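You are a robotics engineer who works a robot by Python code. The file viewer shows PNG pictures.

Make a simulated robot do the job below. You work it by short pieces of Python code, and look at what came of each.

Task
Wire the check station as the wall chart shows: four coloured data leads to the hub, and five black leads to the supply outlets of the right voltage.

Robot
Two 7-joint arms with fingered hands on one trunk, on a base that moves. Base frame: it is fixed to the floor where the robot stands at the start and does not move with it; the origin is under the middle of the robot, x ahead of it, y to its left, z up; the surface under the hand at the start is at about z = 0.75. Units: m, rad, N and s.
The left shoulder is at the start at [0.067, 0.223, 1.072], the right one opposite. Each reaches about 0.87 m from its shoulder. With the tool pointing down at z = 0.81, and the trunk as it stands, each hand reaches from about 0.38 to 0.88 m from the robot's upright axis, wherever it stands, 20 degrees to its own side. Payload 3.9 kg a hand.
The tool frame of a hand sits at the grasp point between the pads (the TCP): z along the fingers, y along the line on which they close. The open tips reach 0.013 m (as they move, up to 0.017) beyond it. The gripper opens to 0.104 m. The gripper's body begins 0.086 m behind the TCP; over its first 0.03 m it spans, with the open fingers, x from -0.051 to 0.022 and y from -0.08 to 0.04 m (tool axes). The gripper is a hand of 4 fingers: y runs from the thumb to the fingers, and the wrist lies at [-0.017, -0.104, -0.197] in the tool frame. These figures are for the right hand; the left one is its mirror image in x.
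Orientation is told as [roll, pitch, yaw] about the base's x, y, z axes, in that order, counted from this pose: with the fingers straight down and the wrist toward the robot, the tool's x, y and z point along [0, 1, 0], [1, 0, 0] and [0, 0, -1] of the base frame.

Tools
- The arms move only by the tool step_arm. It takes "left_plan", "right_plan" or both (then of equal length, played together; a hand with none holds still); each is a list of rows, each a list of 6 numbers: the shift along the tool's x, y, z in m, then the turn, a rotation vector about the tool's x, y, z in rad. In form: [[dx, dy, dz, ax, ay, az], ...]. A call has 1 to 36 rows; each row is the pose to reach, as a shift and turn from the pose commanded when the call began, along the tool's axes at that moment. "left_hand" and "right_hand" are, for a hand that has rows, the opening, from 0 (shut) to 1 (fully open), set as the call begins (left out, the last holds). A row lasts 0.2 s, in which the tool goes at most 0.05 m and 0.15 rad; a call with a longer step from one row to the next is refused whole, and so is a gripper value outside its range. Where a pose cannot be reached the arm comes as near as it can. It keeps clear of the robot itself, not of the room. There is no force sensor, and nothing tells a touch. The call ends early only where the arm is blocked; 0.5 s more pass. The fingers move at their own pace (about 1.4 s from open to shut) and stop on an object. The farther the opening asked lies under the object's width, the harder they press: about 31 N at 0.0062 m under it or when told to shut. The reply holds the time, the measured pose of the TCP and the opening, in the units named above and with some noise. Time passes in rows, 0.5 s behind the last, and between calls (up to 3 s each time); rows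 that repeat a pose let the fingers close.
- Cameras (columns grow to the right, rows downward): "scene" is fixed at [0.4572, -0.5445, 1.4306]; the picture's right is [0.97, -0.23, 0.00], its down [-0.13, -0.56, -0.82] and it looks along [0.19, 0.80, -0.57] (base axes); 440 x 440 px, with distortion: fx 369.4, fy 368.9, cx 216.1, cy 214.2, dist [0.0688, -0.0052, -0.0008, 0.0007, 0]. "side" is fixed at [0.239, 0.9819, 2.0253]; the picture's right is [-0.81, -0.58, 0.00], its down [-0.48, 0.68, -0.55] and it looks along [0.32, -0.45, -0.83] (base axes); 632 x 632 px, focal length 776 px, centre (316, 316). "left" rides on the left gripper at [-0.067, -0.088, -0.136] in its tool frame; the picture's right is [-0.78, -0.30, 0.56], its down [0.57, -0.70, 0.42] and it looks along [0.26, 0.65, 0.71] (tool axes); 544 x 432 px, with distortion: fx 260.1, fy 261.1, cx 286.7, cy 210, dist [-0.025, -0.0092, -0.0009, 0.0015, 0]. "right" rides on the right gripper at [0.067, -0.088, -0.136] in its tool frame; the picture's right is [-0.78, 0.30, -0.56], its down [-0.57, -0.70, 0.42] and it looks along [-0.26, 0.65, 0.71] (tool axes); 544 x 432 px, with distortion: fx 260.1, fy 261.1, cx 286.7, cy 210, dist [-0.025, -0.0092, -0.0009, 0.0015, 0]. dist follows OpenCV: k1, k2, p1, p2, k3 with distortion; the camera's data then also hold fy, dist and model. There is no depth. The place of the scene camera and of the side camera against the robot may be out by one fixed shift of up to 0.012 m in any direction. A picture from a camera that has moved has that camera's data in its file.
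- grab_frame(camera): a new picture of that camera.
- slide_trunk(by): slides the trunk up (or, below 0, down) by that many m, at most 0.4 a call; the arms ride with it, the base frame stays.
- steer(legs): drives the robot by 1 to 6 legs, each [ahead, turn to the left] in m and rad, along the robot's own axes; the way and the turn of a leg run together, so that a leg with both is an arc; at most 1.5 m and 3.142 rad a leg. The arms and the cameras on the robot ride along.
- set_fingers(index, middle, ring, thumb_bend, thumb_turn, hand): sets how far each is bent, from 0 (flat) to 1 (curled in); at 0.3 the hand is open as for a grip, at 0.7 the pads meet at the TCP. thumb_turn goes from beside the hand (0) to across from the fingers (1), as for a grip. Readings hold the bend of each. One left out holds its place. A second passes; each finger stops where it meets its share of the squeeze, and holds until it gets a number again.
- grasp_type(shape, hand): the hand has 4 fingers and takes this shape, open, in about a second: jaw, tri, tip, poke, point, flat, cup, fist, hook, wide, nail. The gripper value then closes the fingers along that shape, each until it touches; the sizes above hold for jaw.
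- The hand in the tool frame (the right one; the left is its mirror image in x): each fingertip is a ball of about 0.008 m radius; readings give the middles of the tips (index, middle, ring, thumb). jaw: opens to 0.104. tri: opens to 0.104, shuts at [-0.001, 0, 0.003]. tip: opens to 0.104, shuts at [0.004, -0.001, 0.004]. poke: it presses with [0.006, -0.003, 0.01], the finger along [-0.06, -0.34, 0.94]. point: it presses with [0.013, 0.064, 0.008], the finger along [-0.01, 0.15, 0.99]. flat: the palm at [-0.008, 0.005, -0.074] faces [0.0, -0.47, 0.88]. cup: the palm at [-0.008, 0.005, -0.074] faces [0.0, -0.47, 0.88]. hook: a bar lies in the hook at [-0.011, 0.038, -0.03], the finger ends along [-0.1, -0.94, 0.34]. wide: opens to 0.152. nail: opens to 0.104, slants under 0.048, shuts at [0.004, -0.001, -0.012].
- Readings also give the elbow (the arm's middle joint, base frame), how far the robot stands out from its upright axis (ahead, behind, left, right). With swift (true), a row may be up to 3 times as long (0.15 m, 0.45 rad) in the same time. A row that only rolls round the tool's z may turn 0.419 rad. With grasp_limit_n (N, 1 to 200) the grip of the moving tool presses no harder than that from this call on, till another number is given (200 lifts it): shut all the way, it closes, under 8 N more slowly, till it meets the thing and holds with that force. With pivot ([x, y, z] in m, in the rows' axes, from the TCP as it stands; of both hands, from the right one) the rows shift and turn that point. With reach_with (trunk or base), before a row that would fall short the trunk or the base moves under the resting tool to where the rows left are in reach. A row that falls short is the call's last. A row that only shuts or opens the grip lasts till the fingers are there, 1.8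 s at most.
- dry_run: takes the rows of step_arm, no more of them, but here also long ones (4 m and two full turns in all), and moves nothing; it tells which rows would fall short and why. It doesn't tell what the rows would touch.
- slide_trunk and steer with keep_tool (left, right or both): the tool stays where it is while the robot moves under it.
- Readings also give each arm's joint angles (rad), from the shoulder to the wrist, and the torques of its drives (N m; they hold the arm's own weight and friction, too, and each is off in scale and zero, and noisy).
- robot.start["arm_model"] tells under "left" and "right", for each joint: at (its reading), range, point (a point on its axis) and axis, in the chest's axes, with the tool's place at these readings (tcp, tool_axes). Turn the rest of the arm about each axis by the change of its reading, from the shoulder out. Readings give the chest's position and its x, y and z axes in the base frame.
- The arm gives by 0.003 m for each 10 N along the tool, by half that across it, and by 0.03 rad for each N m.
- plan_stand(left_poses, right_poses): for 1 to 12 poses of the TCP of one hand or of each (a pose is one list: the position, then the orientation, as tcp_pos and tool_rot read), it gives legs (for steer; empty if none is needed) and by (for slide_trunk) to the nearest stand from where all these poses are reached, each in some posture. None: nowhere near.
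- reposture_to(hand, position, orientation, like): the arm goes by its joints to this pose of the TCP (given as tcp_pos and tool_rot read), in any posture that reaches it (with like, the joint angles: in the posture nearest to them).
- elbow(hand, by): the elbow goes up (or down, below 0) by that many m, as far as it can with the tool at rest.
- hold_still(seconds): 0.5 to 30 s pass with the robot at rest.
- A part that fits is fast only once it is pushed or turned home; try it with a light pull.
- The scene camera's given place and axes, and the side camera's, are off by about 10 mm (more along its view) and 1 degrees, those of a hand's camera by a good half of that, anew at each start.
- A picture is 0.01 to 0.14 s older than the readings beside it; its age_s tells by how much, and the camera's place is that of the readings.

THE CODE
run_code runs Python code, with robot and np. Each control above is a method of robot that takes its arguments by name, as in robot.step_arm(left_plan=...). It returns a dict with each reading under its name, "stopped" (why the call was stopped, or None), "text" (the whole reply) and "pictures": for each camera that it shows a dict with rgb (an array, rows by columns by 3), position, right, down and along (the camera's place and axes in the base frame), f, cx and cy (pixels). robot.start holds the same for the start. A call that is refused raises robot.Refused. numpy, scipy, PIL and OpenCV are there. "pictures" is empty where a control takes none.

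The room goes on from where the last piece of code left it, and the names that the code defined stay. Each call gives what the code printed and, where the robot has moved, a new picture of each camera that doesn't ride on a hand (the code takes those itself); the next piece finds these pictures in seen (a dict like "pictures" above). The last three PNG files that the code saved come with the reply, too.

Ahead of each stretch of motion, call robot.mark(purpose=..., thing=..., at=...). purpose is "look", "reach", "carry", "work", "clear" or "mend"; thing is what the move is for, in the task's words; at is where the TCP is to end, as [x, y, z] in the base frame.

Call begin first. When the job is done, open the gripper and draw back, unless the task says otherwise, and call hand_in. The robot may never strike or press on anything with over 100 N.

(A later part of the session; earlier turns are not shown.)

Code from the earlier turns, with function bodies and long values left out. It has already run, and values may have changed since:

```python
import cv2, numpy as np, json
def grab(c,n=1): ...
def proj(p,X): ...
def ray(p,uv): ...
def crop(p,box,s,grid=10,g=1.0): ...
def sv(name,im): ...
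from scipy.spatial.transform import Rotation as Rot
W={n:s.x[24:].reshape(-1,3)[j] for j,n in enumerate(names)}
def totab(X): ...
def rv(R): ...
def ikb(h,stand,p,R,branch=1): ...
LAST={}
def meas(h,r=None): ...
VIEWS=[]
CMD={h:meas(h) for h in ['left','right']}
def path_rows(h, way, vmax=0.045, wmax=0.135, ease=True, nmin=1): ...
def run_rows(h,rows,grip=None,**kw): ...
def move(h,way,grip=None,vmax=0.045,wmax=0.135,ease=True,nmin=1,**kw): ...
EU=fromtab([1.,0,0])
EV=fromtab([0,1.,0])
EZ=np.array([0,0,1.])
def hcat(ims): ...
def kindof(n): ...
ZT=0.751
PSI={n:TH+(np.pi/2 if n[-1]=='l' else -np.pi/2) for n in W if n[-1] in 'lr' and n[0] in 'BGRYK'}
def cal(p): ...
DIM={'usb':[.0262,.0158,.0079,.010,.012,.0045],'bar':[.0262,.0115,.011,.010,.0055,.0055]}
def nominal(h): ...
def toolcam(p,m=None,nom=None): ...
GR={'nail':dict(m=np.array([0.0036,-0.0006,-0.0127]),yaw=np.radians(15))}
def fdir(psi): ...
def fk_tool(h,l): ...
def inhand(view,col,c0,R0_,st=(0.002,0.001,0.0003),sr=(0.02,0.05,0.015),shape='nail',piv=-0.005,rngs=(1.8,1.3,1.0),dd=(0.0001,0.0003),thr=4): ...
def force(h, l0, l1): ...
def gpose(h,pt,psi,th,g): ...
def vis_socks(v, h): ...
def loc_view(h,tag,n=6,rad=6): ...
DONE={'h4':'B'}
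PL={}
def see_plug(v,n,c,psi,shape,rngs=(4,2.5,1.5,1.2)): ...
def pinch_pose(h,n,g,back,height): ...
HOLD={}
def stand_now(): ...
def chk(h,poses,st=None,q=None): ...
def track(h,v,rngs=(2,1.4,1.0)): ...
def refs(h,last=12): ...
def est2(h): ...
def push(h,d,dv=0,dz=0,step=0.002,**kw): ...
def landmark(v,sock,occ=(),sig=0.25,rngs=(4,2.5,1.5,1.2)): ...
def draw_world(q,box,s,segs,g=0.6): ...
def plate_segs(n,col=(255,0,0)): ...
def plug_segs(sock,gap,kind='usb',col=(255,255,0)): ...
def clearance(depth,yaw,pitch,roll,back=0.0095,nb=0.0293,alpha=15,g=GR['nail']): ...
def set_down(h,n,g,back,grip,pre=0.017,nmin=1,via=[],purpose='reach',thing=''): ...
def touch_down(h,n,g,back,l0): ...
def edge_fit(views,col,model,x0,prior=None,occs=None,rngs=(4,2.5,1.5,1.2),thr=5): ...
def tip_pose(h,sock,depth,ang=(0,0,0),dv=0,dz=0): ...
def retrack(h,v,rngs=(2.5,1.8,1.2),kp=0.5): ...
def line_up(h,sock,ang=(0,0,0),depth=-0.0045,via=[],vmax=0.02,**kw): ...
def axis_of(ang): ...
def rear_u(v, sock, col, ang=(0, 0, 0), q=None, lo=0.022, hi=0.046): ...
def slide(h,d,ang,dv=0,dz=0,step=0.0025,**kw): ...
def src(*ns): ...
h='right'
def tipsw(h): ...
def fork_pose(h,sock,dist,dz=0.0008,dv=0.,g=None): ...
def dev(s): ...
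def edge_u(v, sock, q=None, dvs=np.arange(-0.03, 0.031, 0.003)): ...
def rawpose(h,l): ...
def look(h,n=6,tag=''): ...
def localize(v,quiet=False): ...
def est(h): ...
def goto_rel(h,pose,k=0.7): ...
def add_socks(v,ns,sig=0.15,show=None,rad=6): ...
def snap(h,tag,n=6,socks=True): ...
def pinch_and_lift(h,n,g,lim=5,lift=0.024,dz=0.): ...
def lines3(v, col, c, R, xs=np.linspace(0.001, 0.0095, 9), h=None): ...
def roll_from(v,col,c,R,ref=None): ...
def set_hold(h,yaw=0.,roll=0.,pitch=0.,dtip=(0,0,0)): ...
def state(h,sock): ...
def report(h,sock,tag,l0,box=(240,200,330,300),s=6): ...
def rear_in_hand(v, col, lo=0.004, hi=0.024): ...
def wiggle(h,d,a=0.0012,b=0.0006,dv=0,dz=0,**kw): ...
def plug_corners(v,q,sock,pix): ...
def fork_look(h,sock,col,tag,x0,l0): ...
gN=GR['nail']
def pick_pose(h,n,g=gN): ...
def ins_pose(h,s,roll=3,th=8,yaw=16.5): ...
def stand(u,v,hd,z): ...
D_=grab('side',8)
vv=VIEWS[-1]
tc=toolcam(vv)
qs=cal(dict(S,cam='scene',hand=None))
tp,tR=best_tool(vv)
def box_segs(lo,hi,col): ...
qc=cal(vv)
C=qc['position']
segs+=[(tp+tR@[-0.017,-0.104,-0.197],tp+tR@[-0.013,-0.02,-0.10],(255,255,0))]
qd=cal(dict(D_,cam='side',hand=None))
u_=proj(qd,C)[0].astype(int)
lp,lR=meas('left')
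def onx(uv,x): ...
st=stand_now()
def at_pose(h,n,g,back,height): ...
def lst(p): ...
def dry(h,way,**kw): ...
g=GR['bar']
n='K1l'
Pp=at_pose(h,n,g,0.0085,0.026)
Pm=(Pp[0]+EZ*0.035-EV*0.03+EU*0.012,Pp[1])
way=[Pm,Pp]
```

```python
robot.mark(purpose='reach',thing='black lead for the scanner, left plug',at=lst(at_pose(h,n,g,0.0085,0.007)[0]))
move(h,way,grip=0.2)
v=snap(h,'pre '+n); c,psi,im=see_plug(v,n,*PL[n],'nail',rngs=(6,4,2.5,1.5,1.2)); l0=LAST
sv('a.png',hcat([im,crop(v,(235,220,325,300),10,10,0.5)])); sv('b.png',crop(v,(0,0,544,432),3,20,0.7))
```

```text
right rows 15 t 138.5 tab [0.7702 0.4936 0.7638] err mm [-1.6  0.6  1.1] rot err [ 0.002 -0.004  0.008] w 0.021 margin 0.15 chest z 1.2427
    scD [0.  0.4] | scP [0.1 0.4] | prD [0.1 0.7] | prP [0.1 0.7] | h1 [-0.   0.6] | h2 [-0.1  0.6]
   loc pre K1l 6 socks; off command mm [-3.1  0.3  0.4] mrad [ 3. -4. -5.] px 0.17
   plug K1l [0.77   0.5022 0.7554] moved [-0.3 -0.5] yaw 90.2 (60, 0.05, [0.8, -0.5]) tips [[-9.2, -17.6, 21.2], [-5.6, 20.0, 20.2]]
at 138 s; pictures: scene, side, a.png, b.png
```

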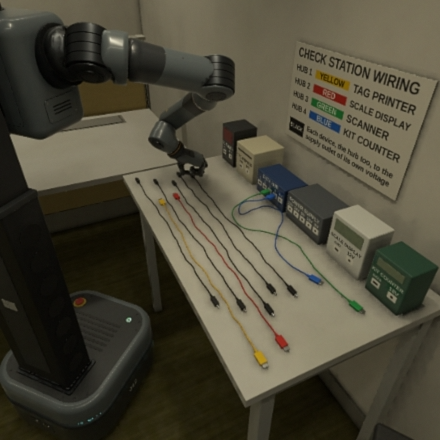

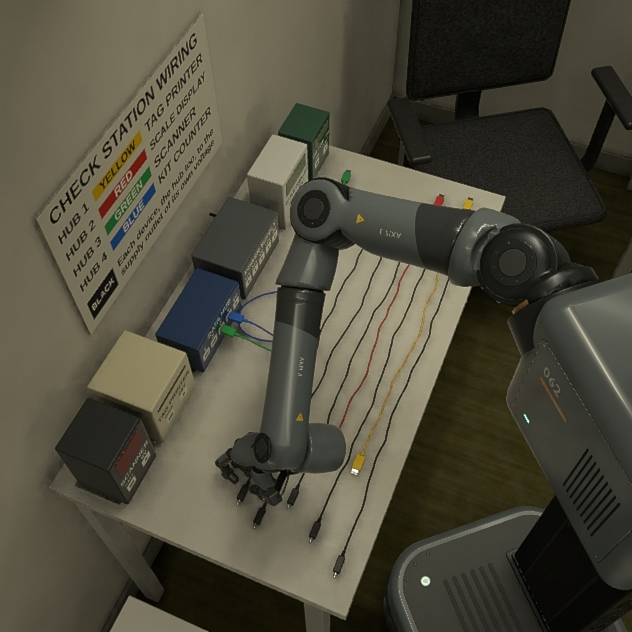

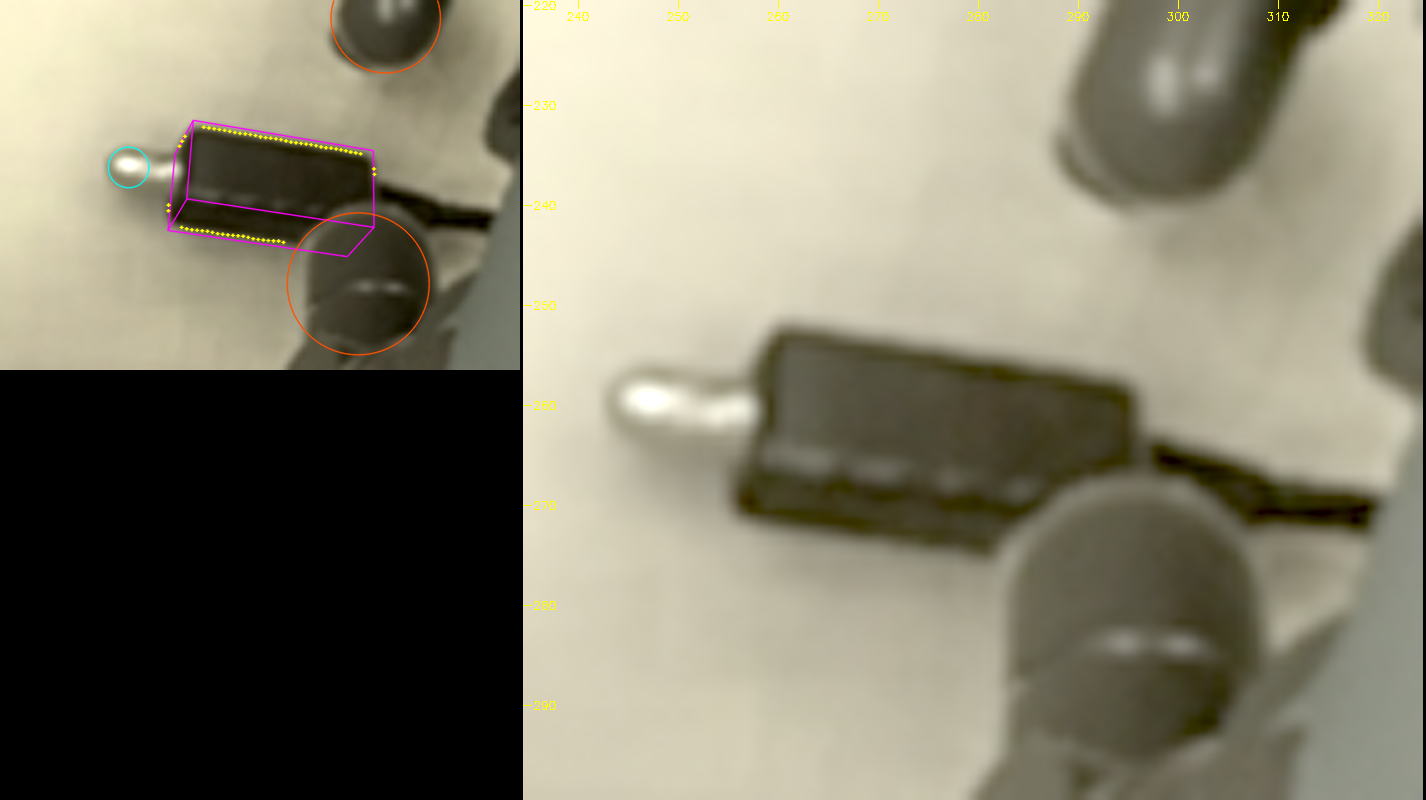

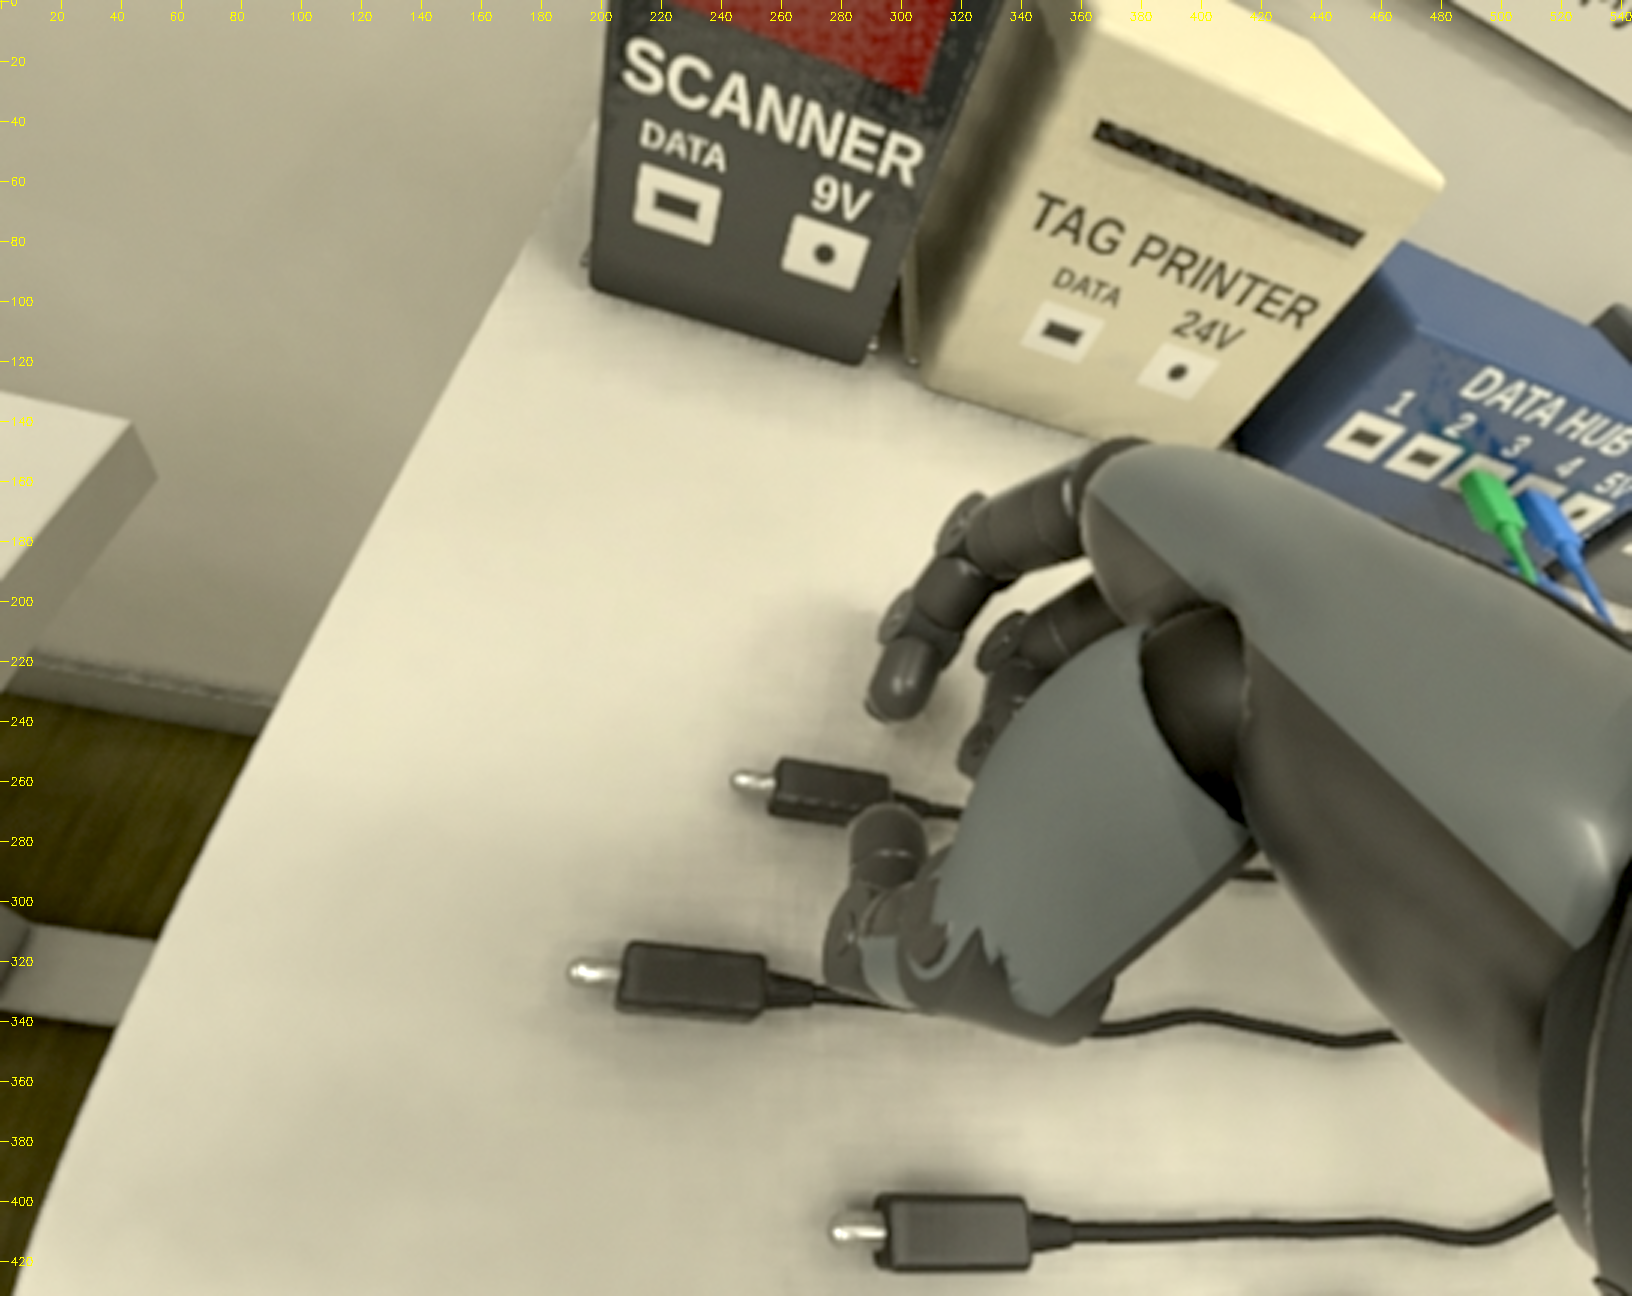

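```python
def pinch_pose(h,n,g,back,height,k=0.7): return goto_rel(h,at_pose(h,n,g,back,height),k)
move(h,[pinch_pose(h,n,g,0.0088,g['press'])],vmax=0.008); print('   force',force(h,l0,LAST))
v=snap(h,'down '+n,4); c,psi,im=see_plug(v,n,*PL[n],'nail')
sv('a.png',im)
```

```text
right rows 4 t 139.6 tab [0.772  0.4929 0.7454] err mm [-1.7  1.   2.1] rot err [ 0.007 -0.004 -0.003] w 0.0208 margin 0.12 chest z 1.242
   force [-1.4 -0.1  5.2]
    scD [-0.5  0.1] | scP [-0.3  0. ] | prD [-0.2  0.1] | prP [-0.   0.1] | h1 [ 0.1 -0.2] | h2 [ 0.  -0.1]
   loc down K1l 6 socks; off command mm [-2.9  1.1  2.2] mrad [  8.  -6. -11.] px 0.25
   plug K1l [0.7701 0.5022 0.7554] moved [ 0.1 -0.1] yaw 90.3 (72, 0.05, [0.9, -0.5]) tips [[-9.5, -19.7, 3.5], [-5.9, 18.7, 4.2]]
at 140 s; pictures: scene, side, a.png
```

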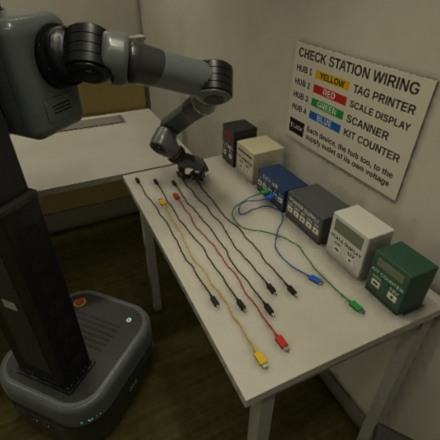

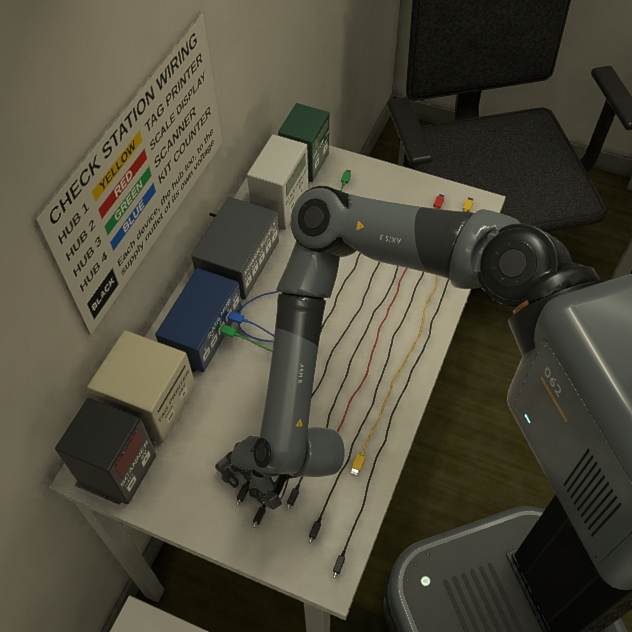

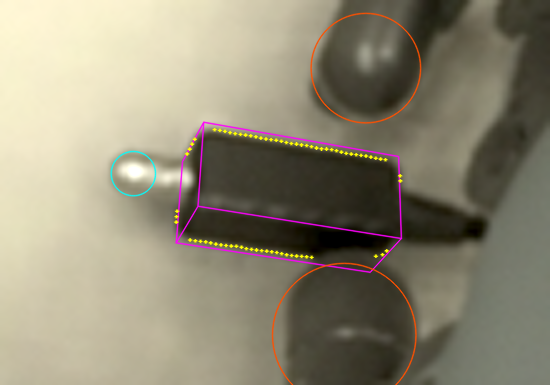

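```python
r=robot.grab_frame(camera='right'); print([k for k in r.keys()]); print(r['text'][:1500]); print(LAST['right_tcp_pos'],LAST['right_tool_rot'],LAST['right_joint angles'],LAST['clock'])
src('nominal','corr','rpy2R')
fp,fR=fk_tool(h,LAST); print(np.round(totab(rv(fR@CMD[h][1].T))*1e3,1),np.round(totab(fp-CMD[h][0])*1e3,1))
```

```text
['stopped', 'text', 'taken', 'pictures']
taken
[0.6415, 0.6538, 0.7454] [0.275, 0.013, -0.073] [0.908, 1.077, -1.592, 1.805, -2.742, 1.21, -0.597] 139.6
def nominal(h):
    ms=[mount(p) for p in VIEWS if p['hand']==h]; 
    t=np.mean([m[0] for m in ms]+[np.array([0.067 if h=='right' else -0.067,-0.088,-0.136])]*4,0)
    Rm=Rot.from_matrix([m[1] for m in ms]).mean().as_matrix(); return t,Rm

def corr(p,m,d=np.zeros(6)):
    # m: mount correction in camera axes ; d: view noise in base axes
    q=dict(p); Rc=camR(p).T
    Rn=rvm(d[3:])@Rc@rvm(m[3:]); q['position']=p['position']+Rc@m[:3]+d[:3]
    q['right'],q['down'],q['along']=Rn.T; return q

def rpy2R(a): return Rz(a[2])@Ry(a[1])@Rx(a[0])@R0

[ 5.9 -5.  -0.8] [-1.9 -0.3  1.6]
at 140 s; pictures: none, as the robot has not moved
```

```python
for p in VIEWS:
    if 'log' in p and p['hand']=='right':
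        t_=meas('right',p['log'])
        if np.linalg.norm(rv(t_[1]@p['tool'][1].T))>0.05: print('fix',p['id'],p['tag']); p['tool']=t_
NOMF={'right':nominal('right')}; _nom=nominal
def nominal(h): return NOMF[h] if h in NOMF else _nom(h)
localize(v); c,psi,im=see_plug(v,n,*PL[n],'nail')
robot.mark(purpose='carry',thing='black lead plug to the scanner 9V socket',at=lst(ins_pose(h,'scP',-10,15,18)[0]))
sv('a.png',pinch_and_lift(h,n,g,lift=0.024))
```

```text
fix 69 in h3 a
   loc down K1l 6 socks; off command mm [-1.7  0.9  2.1] mrad [ 8. -6. -1.] px 0.13
   plug K1l [0.7703 0.5026 0.7554] moved [0.2 0.4] yaw 90.1 (69, 0.05, [0.9, -0.5]) tips [[-9.9, -20.6, 3.5], [-6.8, 17.8, 4.1]]
right rows 1 t 140.7 tab [0.7735 0.4933 0.7448] err mm [-0.2  1.4  1.5] rot err [ 0.007 -0.004 -0.003] w 0.0088 margin 0.12 chest z 1.2424
    scD [-0.5 -0. ] | scP [-0.4 -0. ] | prD [-0.2  0.1] | prP [-0.  0.] | h1 [ 0.  -0.2] | h2 [-0.1 -0.2]
   loc pinch K1l 6 socks; off command mm [-1.3  1.3  1.5] mrad [ 7. -5. -2.] px 0.12
   plug K1l [0.7705 0.5029 0.7554] moved [0.2 0.3] yaw 91.0 (44, 0.06, [0.5, -0.5]) tips [[-7.5, -11.9, 3.2], [-7.8, 13.4, 3.6]]
pinch K1l shift mm [-0.03 -0.03 -0.  ] rot deg [-0.1  0.2 -0. ] dim [ 0.1 -1. ] [(45, 0.06)] tip moved [-0.04 -0.05 -0.13]
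right rows 4 t 141.9 tab [0.7739 0.4921 0.7663] err mm [ 0.2  0.2 -1. ] rot err [ 0.006 -0.006 -0.003] w 0.0073 margin 0.16 chest z 1.2411
    scD [-0.1  1.2] | scP [0.1 1.1] | prD [0.2 1.1] | prP [0.3 0.9] | h1 [0.5 0.7] | h2 [0.5 0.7]
   loc lift K1l 6 socks; off command mm [-1.1  0.3 -0.1] mrad [ 6. -6. -2.] px 0.1
lift K1l shift mm [ 0.03  0.52 -0.01] rot deg [-0.   4.7  0.4] dim [ 0.2 -1.1] [(49, 0.05)] tip moved [-0.32  0.74 -2.63]
   tips [[8.8, 8.7, -12.1], [1.0, -15.2, -14.4]] [[8.8, 8.7, -12.1], [-1.3, -14.8, -14.1]]
at 142 s; pictures: scene, side, a.png
```

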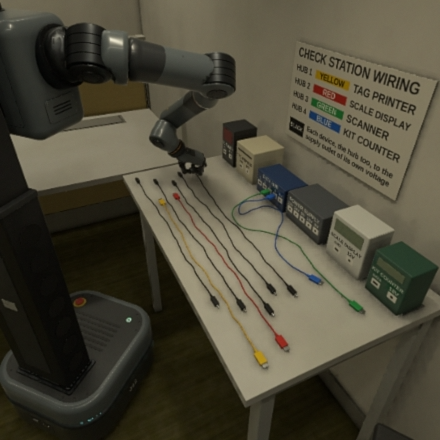

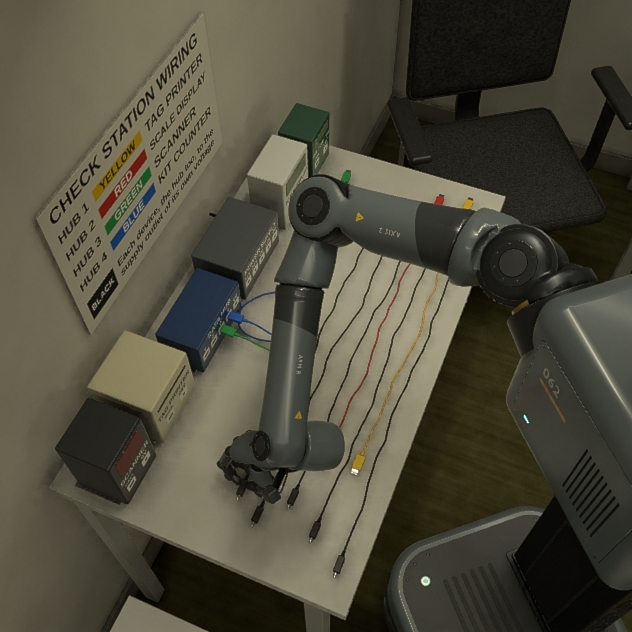

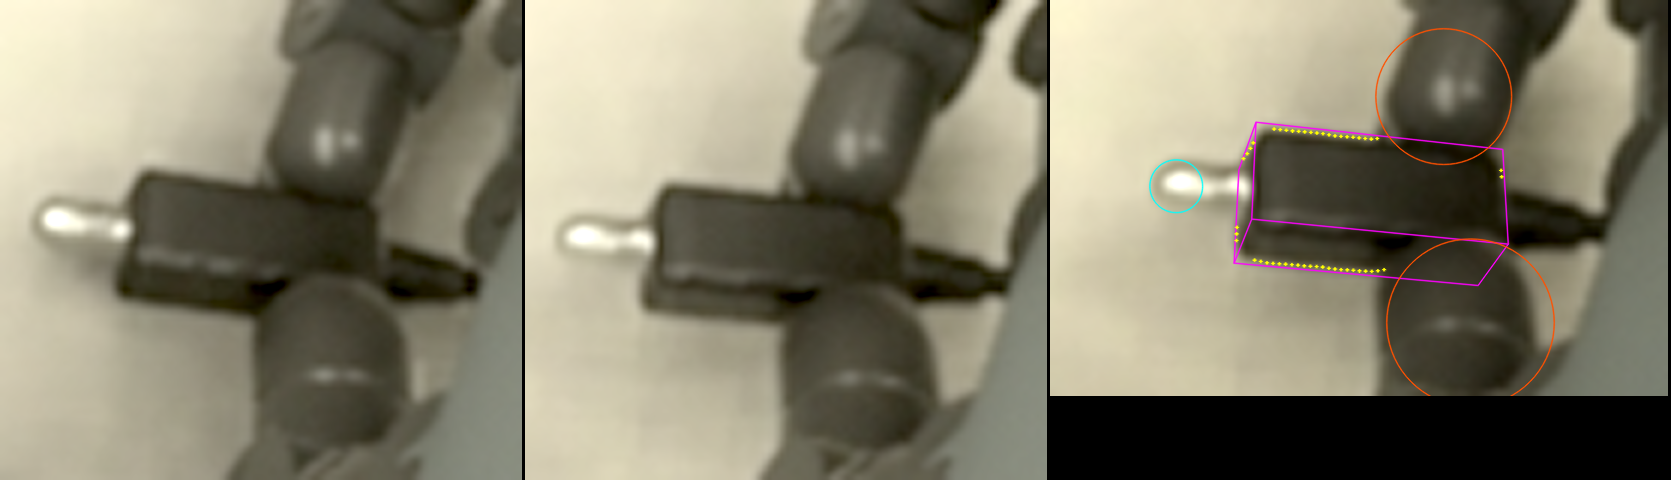

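```python
def rehold(h,v,rngs=(3.5,2.5,1.8,1.2),kp=0.8,sr=(0.02,0.08,0.02)):
    H=HOLD[h]; col=H['n'][0]; dm=DIM[kindof(col)]; L=dm[0]/2+dm[3]
    dR=H['RT'].T@H['R']
    c,R,im=inhand(v,col,H['c'],H['R'],shape='nail',dd=(0.0005,0.0005),piv=-0.009,rngs=rngs,sr=sr)
    # the change against the picture taken on the table; the badly seen part along the ray is shared between pitch and yaw
    tip=c+R[:,0]*L+(H['cT']+H['RT'][:,0]*L-H['c1']-H['R1'][:,0]*L); tip0=H['cT']+H['RT'][:,0]*L
    d=tip-toolcam(v)['position']; d/=np.linalg.norm(d); e=H['RT'].T@(tip-tip0); dl=H['RT'].T@d
    t=-(e[1]*dl[1]*kp+e[2]*dl[2]*(1-kp))/(dl[1]**2*kp+dl[2]**2*(1-kp)); e=e+dl*t
    set_hold(h,yaw=np.degrees(e[1]/(L+0.009)),pitch=np.degrees(-e[2]/(L+0.009)),roll=H.get('roll',0),dtip=e)
    print('   in hand: tip moved',np.round(e*1e3,2),'fit rpy',np.round(np.degrees(Rot.from_matrix(H['R1'].T@R).as_euler('xyz')),1)); H['views'].append(v); return im
rehold(h,VIEWS[-1])
ANG=(0,0,14)
P1=tip_pose(h,'scP',-0.045,ANG,dz=0.002); Pm=(0.5*(CMD[h][0]+P1[0])+EZ*0.012+EV*0.012,Rot.from_matrix([CMD[h][1],P1[1]]).mean().as_matrix())
print(chk(h,[Pm,P1,tip_pose(h,'scP',0.015,ANG)]))
move(h,[Pm,P1],grip=0,grasp_limit_n=14,vmax=0.025,wmax=0.12)
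v=snap(h,'pre scP'); im=rehold(h,v); state(h,'scP')
sv('a.png',hcat([im,draw_world(cal(v),(150,170,350,330),6,plate_segs('scP')+plate_segs('scD'))]))
```

```text
lift K1l shift mm [ 0.01  0.5  -0.01] rot deg [-0.   4.   0.8] dim [ 0.2 -1.1] [(49, 0.05)] tip moved [-0.28  0.97 -2.23]
   in hand: tip moved [-0.23  1.03 -2.07] fit rpy [0.  3.7 0.9]
[0.7, 0.62, 0.6]
right rows 16 t 145.6 tab [0.8627 0.5219 0.7813] err mm [-0.7 -0.7 -0. ] rot err [ 0.004 -0.001  0.003] w 0.0069 margin 0.42 chest z 1.2411
    scD [ 1.  -2.1] | scP [ 0.7 -1.1] | prD(x) [1.1 0.7] | prP(x) [1.1 0.5]
   loc pre scP 2 socks; off command mm [-1.4 -0.1  0.2] mrad [ 4. -1.  4.] px 0.07
pre scP shift mm [ 0.    0.39 -0.01] rot deg [-0.1 -2.1 -0.2] dim [ 0.2 -1.1] [(48, 0.05)] tip moved [0.09 0.26 1.18]
   in hand: tip moved [-0.19  0.86 -1.74] fit rpy [-0.   1.3  1.7]
   tip depth -46.4 lat -0.30 up 2.47 rpy [14.3 -0.5 -0.2]
at 146 s; pictures: scene, side, a.png
```

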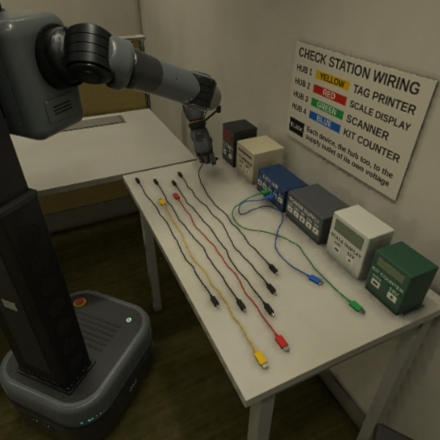

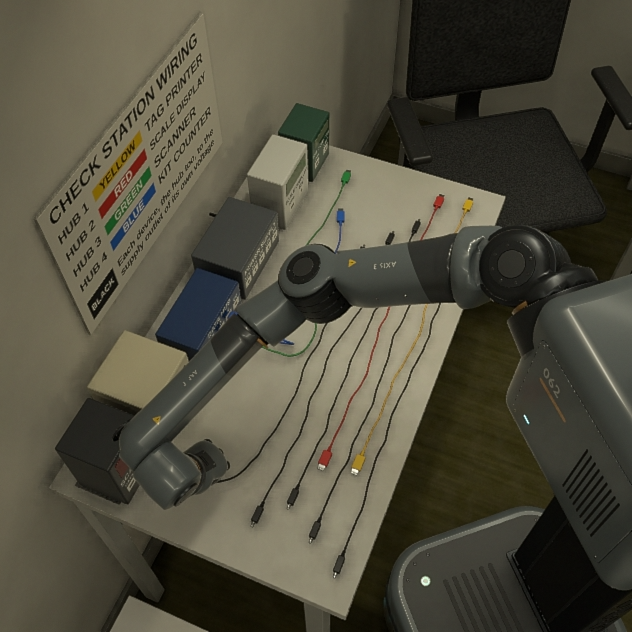

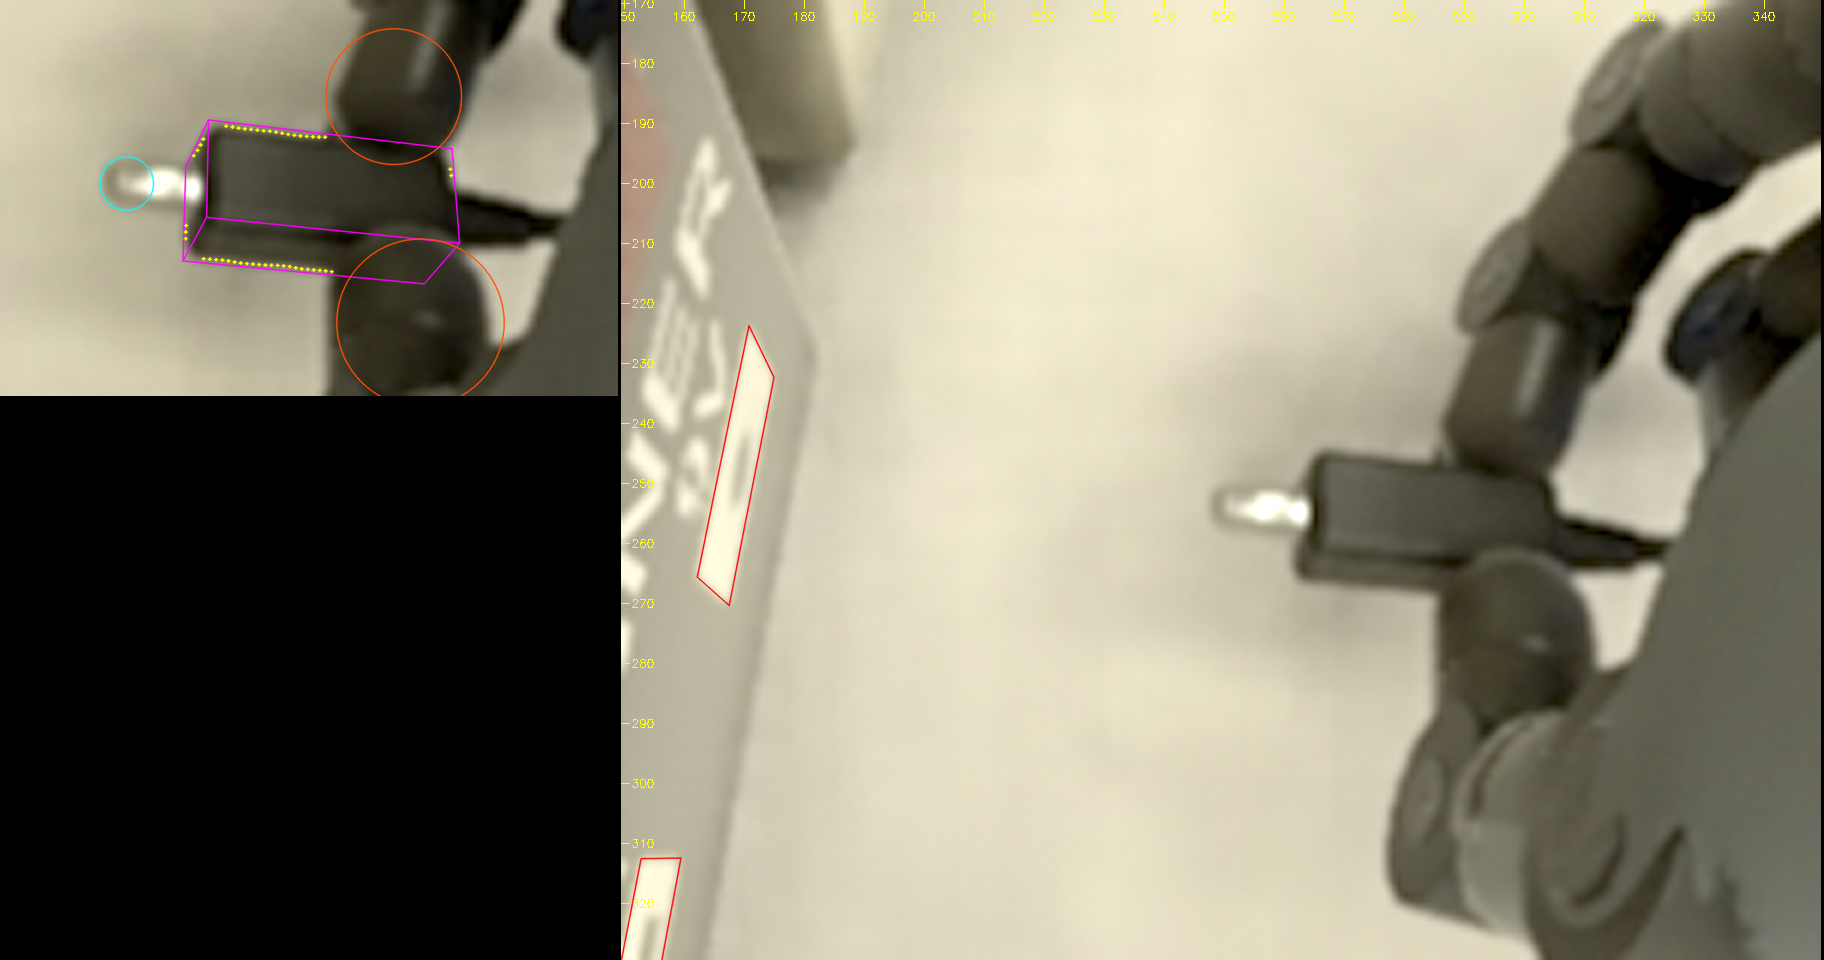

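```python
move(h,[goto_rel(h,tip_pose(h,'scP',-0.004,ANG),0.6)],vmax=0.02)
v=snap(h,'at scP',4,socks=False); e=state(h,'scP'); l0=LAST; r0_=rear_in_hand(v,'K')
robot.mark(purpose='work',thing='black lead plug: push into the scanner 9V socket',at=lst(CMD[h][0]+EU*0.016))
p0,Ra=CMD[h]; a=p0+EU*0.003-0.6*(EV*e[1]+EZ*e[2])
move(h,[(a,Ra),(a+EU*(0.003-e[0]),Ra)],vmax=0.0025,ease=False)
v1,im1=report(h,'scP','in scP',l0); print(r0_,rear_in_hand(v1,'K'))
sv('a.png',hcat([crop(v,(240,200,330,300),6,10,0.6),im1]))
```

```text
right rows 4 t 146.8 tab [0.904  0.5233 0.7808] err mm [-1.2  0.6  1.6] rot err [ 0.005 -0.006  0.002] w 0.0069 margin 0.46 chest z 1.2411
   loc at scP 0 socks; off command mm [-0.5  0.2  1.3] mrad [ 5. -5.  1.] px 
   tip depth -3.7 lat 0.26 up 1.37 rpy [14.2 -0.3 -0.1]
right rows 4 t 148.1 tab [0.9131 0.5232 0.7793] err mm [-1.8  0.7  0.9] rot err [ 0.005 -0.006  0.002] w 0.0058 margin 0.48 chest z 1.2405
   loc in scP 0 socks; off command mm [-1.9  1.4  1.2] mrad [ 5. -6.  2.] px 
   F [-3.9 -0.7  0.2] tips tool [[7.9, 8.2, -11.2], [-1.1, -14.0, -12.2]]
   tip depth 4.6 lat 1.22 up 0.43 rpy [14.2 -0.3 -0.1]
13.2 20.9
at 148 s; pictures: scene, side, a.png
```

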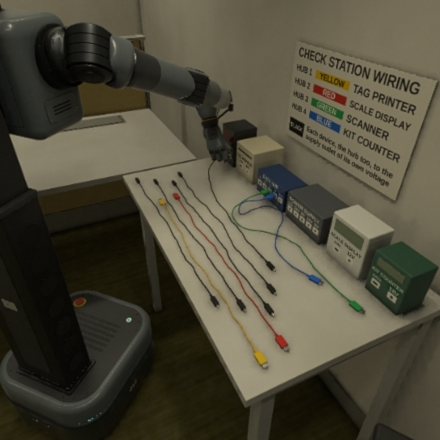

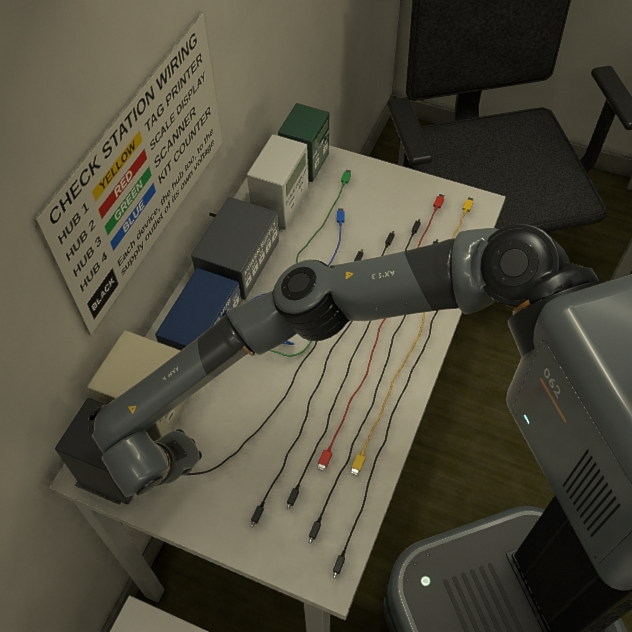

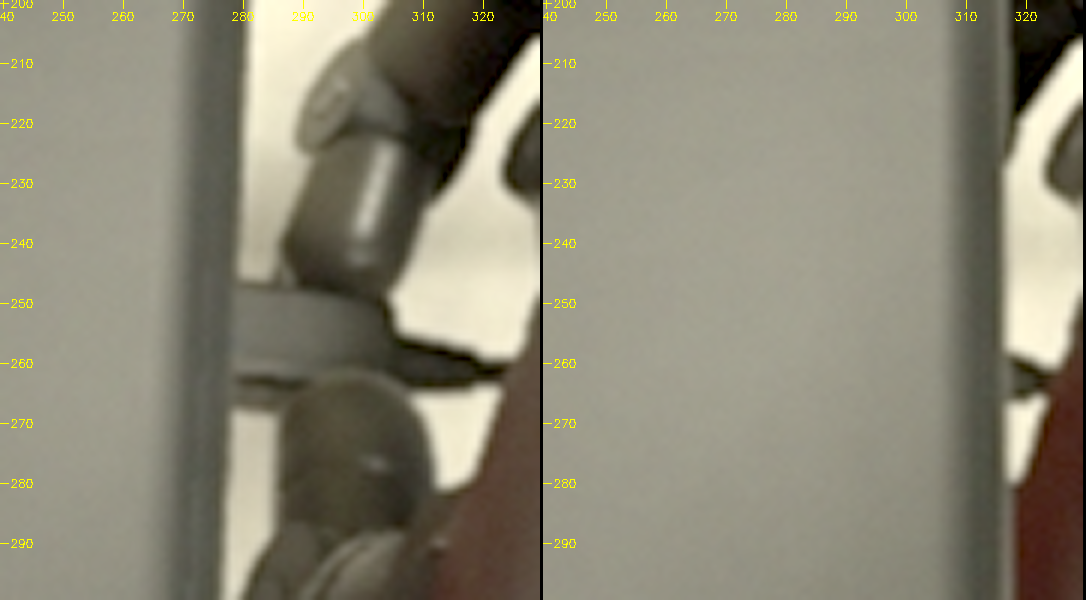

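```python
ims=[crop(v,(300,245,335,275),10,5,0.6),crop(v1,(300,245,335,275),10,5,0.6)]
for k,d in enumerate((0.004,0.004,0.004)):
    push(h,d,dv=-0.0004 if k==0 else 0,step=0.002,**(dict(grip=0,grasp_limit_n=30) if k==0 else {}))
    v1,im1=report(h,'scP','in scP',l0); ims.append(crop(v1,(300,245,335,275),10,5,0.6))
sv('a.png',hcat(ims))
```

```text
right rows 3 t 148.9 tab [0.9147 0.5224 0.7804] err mm [-4.2  0.3  2. ] rot err [ 0.005 -0.006  0.002] w 0.0047 margin 0.48 chest z 1.2405
   loc in scP 0 socks; off command mm [-4.6  0.8  1.1] mrad [ 6. -5.  2.] px 
   F [-6.2 -1.   0.5] tips tool [[7.9, 8.5, -11.3], [-2.2, -12.8, -13.3]]
   tip depth 5.9 lat 0.23 up 0.36 rpy [14.2 -0.3 -0. ]
right rows 2 t 149.6 tab [0.919  0.5241 0.7797] err mm [-3.9  2.   1.3] rot err [ 0.005 -0.004  0.003] w 0.004 margin 0.48 chest z 1.2404
   loc in scP 0 socks; off command mm [-5.1  0.9  0.9] mrad [ 5. -4.  3.] px 
   F [-9.8 -1.4 -0.2] tips tool [[7.9, 8.5, -11.3], [-2.7, -11.9, -14.0]]
   tip depth 9.4 lat 0.42 up 0.05 rpy [14.1 -0.2  0. ]
right rows 2 t 150.4 tab [0.9227 0.5229 0.7799] err mm [-4.2  0.7  1.5] rot err [ 0.007 -0.004  0.003] w 0.0042 margin 0.49 chest z 1.2405
   loc in scP 0 socks; off command mm [-5.2  0.9  1.3] mrad [ 6. -3.  2.] px 
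   F [-9.2 -0.9  0.3] tips tool [[7.9, 8.5, -11.3], [-3.1, -11.7, -14.0]]
   tip depth 13.3 lat 0.37 up 0.41 rpy [14.2 -0.1 -0. ]
at 151 s; pictures: scene, side, a.png
```

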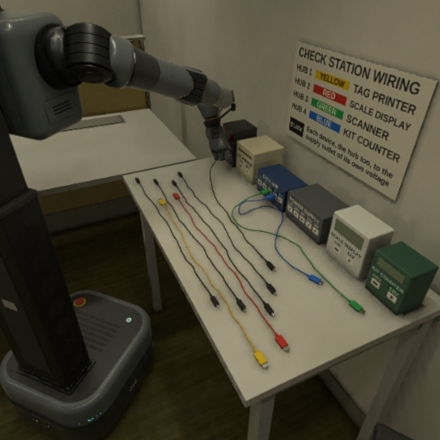

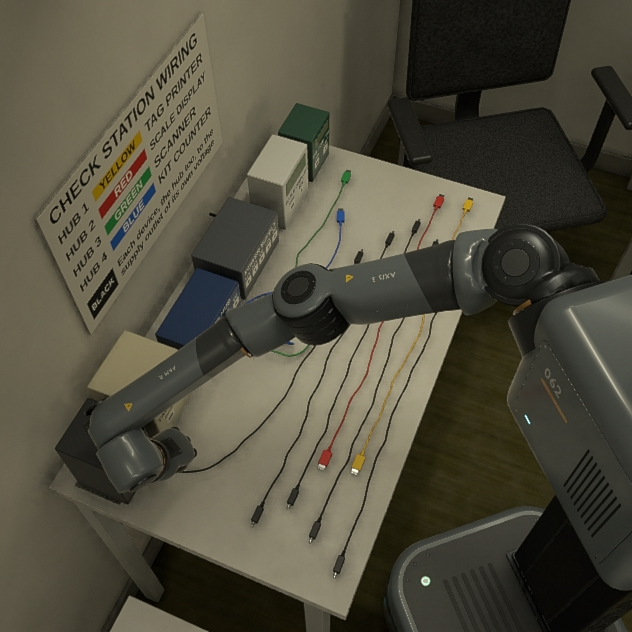

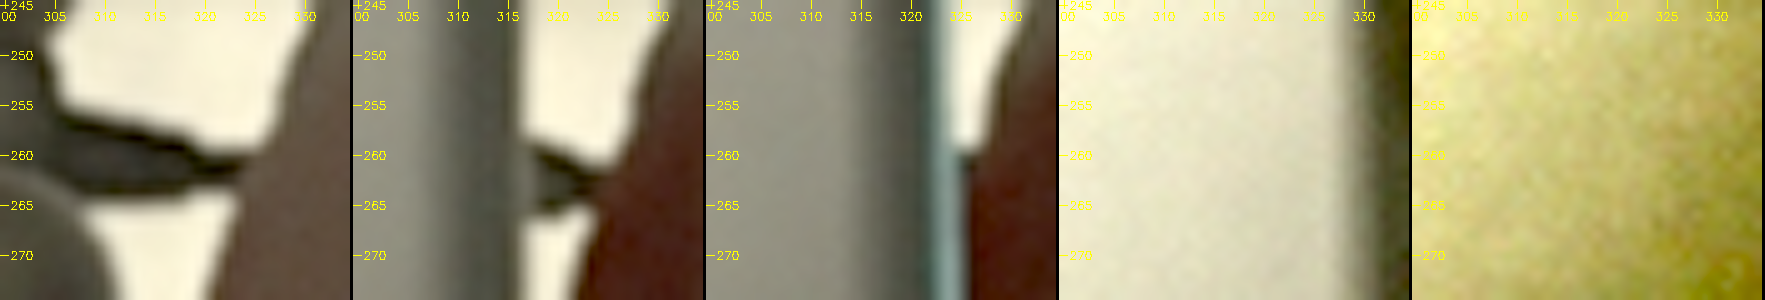

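```python
push(h,0.003,step=0.002); v1,im1=report(h,'scP','home scP',l0)
S=grab('scene',8); qs=cal(dict(S,cam='scene',hand=None)); u_=proj(qs,W['scP'])[0].astype(int)
sv('a.png',draw_world(qs,(u_[0]-35,u_[1]-35,u_[0]+20,u_[1]+20),16,plate_segs('scP')+plug_segs('scP',0,'bar'),0.5))
```

```text
right rows 2 t 151.2 tab [0.923  0.5233 0.7789] err mm [-6.9  1.2  0.5] rot err [ 0.005 -0.003  0.003] w 0.0034 margin 0.49 chest z 1.2409
   loc home scP 0 socks; off command mm [-7.2  1.4  1.9] mrad [ 4. -3.  3.] px 
   F [-13.4  -2.    1.5] tips tool [[7.9, 8.5, -11.3], [-3.7, -12.8, -14.2]]
   tip depth 14.3 lat 0.97 up 1.04 rpy [14.1 -0.1  0. ]
at 151 s; pictures: scene, side, a.png
```

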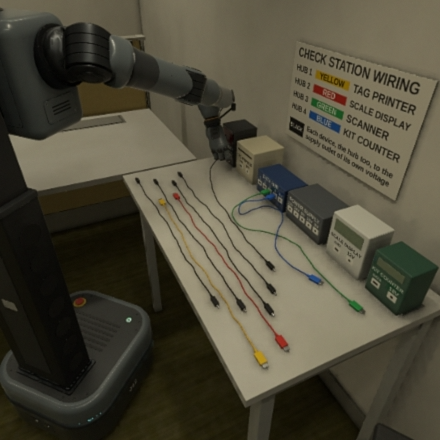

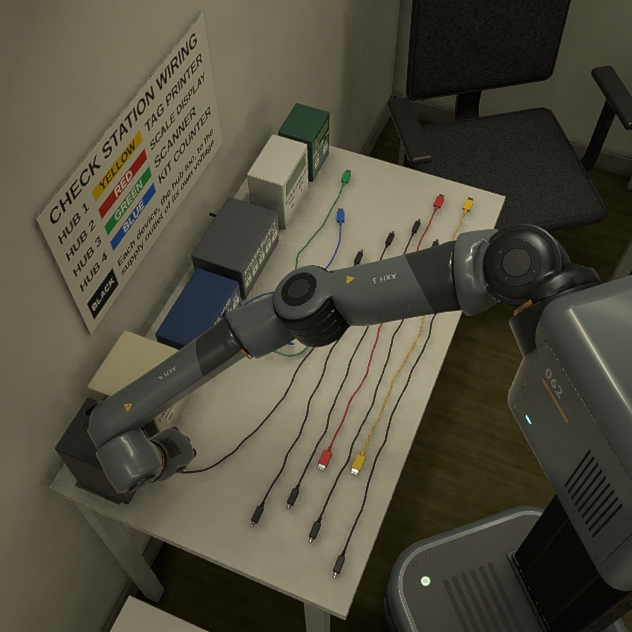

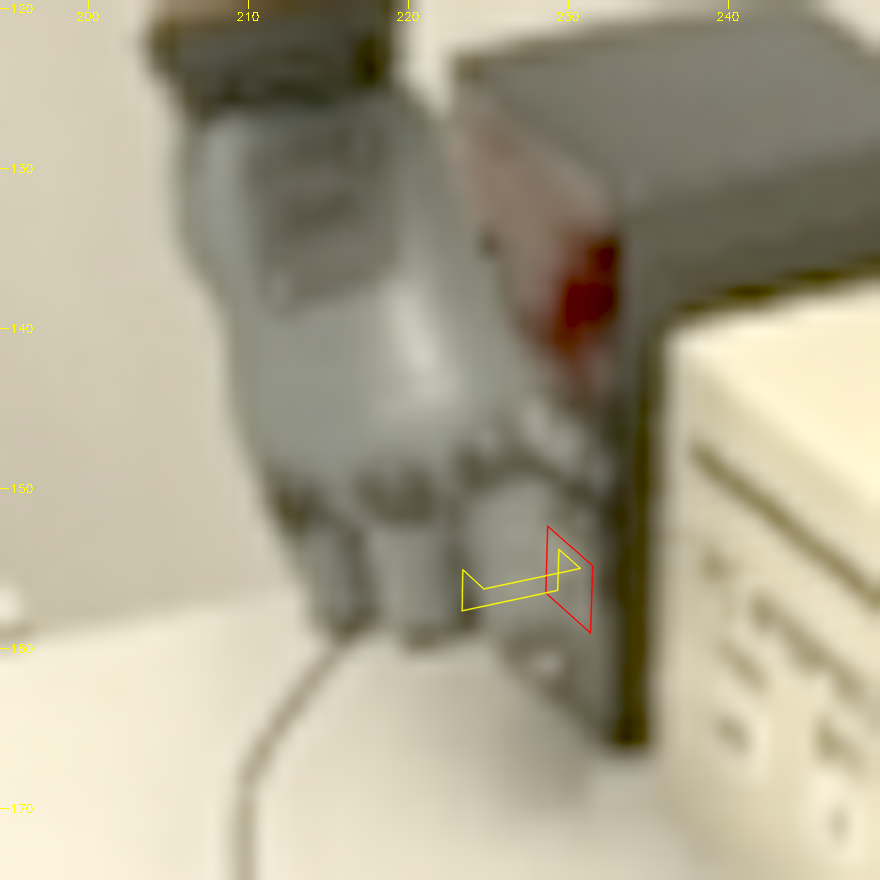

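```python
push(h,-0.0115,dv=0.0004,step=0.004); v1,im1=report(h,'scP','pull scP',l0)
```

```text
right rows 3 t 152.1 tab [0.9187 0.5244 0.7799] err mm [0.3 1.9 1.5] rot err [ 0.004 -0.005  0.005] w 0.0036 margin 0.48 chest z 1.2414
   loc pull scP 0 socks; off command mm [0.8 1.6 1.8] mrad [ 5. -5.  6.] px 
   F [3.5 2.6 2. ] tips tool [[8.1, 8.3, -10.3], [0.1, -12.9, -13.2]]
   tip depth 10.8 lat 1.65 up 1.01 rpy [14.1 -0.3  0.2]
at 152 s; pictures: scene, side
```

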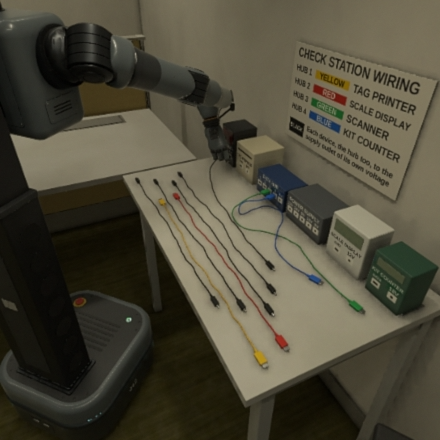

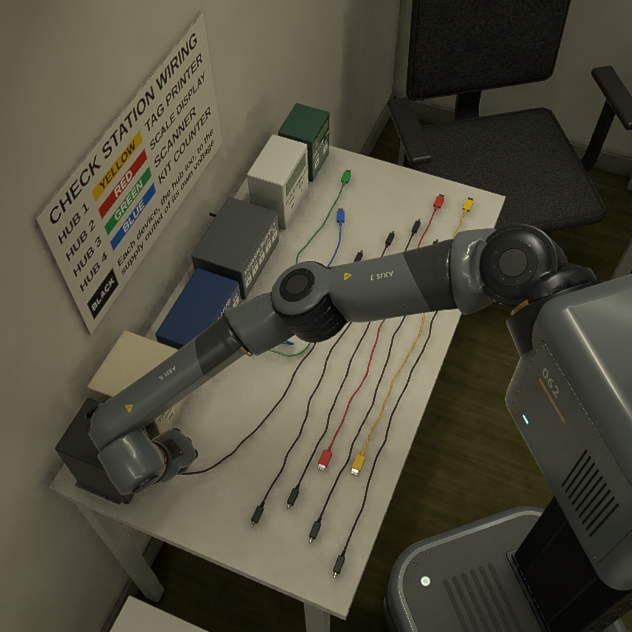

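```python
def release(h,sock,thing,grip=0.19,back=0.045,up=0.028,dv=0.):
    p0,Ra=CMD[h]; robot.mark(purpose='clear',thing=thing,at=lst(p0-EU*back+EZ*up))
    run_rows(h,[[0.]*6],grip=grip)
    move(h,[(p0-EU*0.008+EZ*0.014+EV*dv*0.5,Ra),(p0-EU*back+EZ*up+EV*dv,Ra)],vmax=0.02)
    v=snap(h,'after '+sock); return v
def seat_view(v,sock,col,s=9):
    q=cal(v); u_=proj(q,W[sock]-EU*0.013)[0].astype(int); box=(max(0,u_[0]-45),max(0,u_[1]-35),u_[0]+45,u_[1]+35)
    return hcat([crop(v,box,s,10,0.6),draw_world(q,box,s,plate_segs(sock)+plug_segs(sock,0.0,kindof(col)))])
DONE['scP']='K'
v=release(h,'scP','black lead plug in the scanner 9V socket')
sv('a.png',seat_view(v,'scP','K'))
```

```text
right rows 1 t 153.7 tab [0.917  0.5233 0.7786] err mm [-1.4  0.8  0.2] rot err [ 0.004 -0.004  0.001] w 0.0213 margin 0.48 chest z 1.2405
right rows 5 t 155.1 tab [0.8728 0.5221 0.8065] err mm [-0.6 -0.4  0.1] rot err [ 0.005 -0.006  0.   ] w 0.0209 margin 0.38 chest z 1.2405
   loc after scP 0 socks; off command mm [-1.4  0.5  0.1] mrad [ 4. -5.  2.] px
at 155 s; pictures: scene, side, a.png
```

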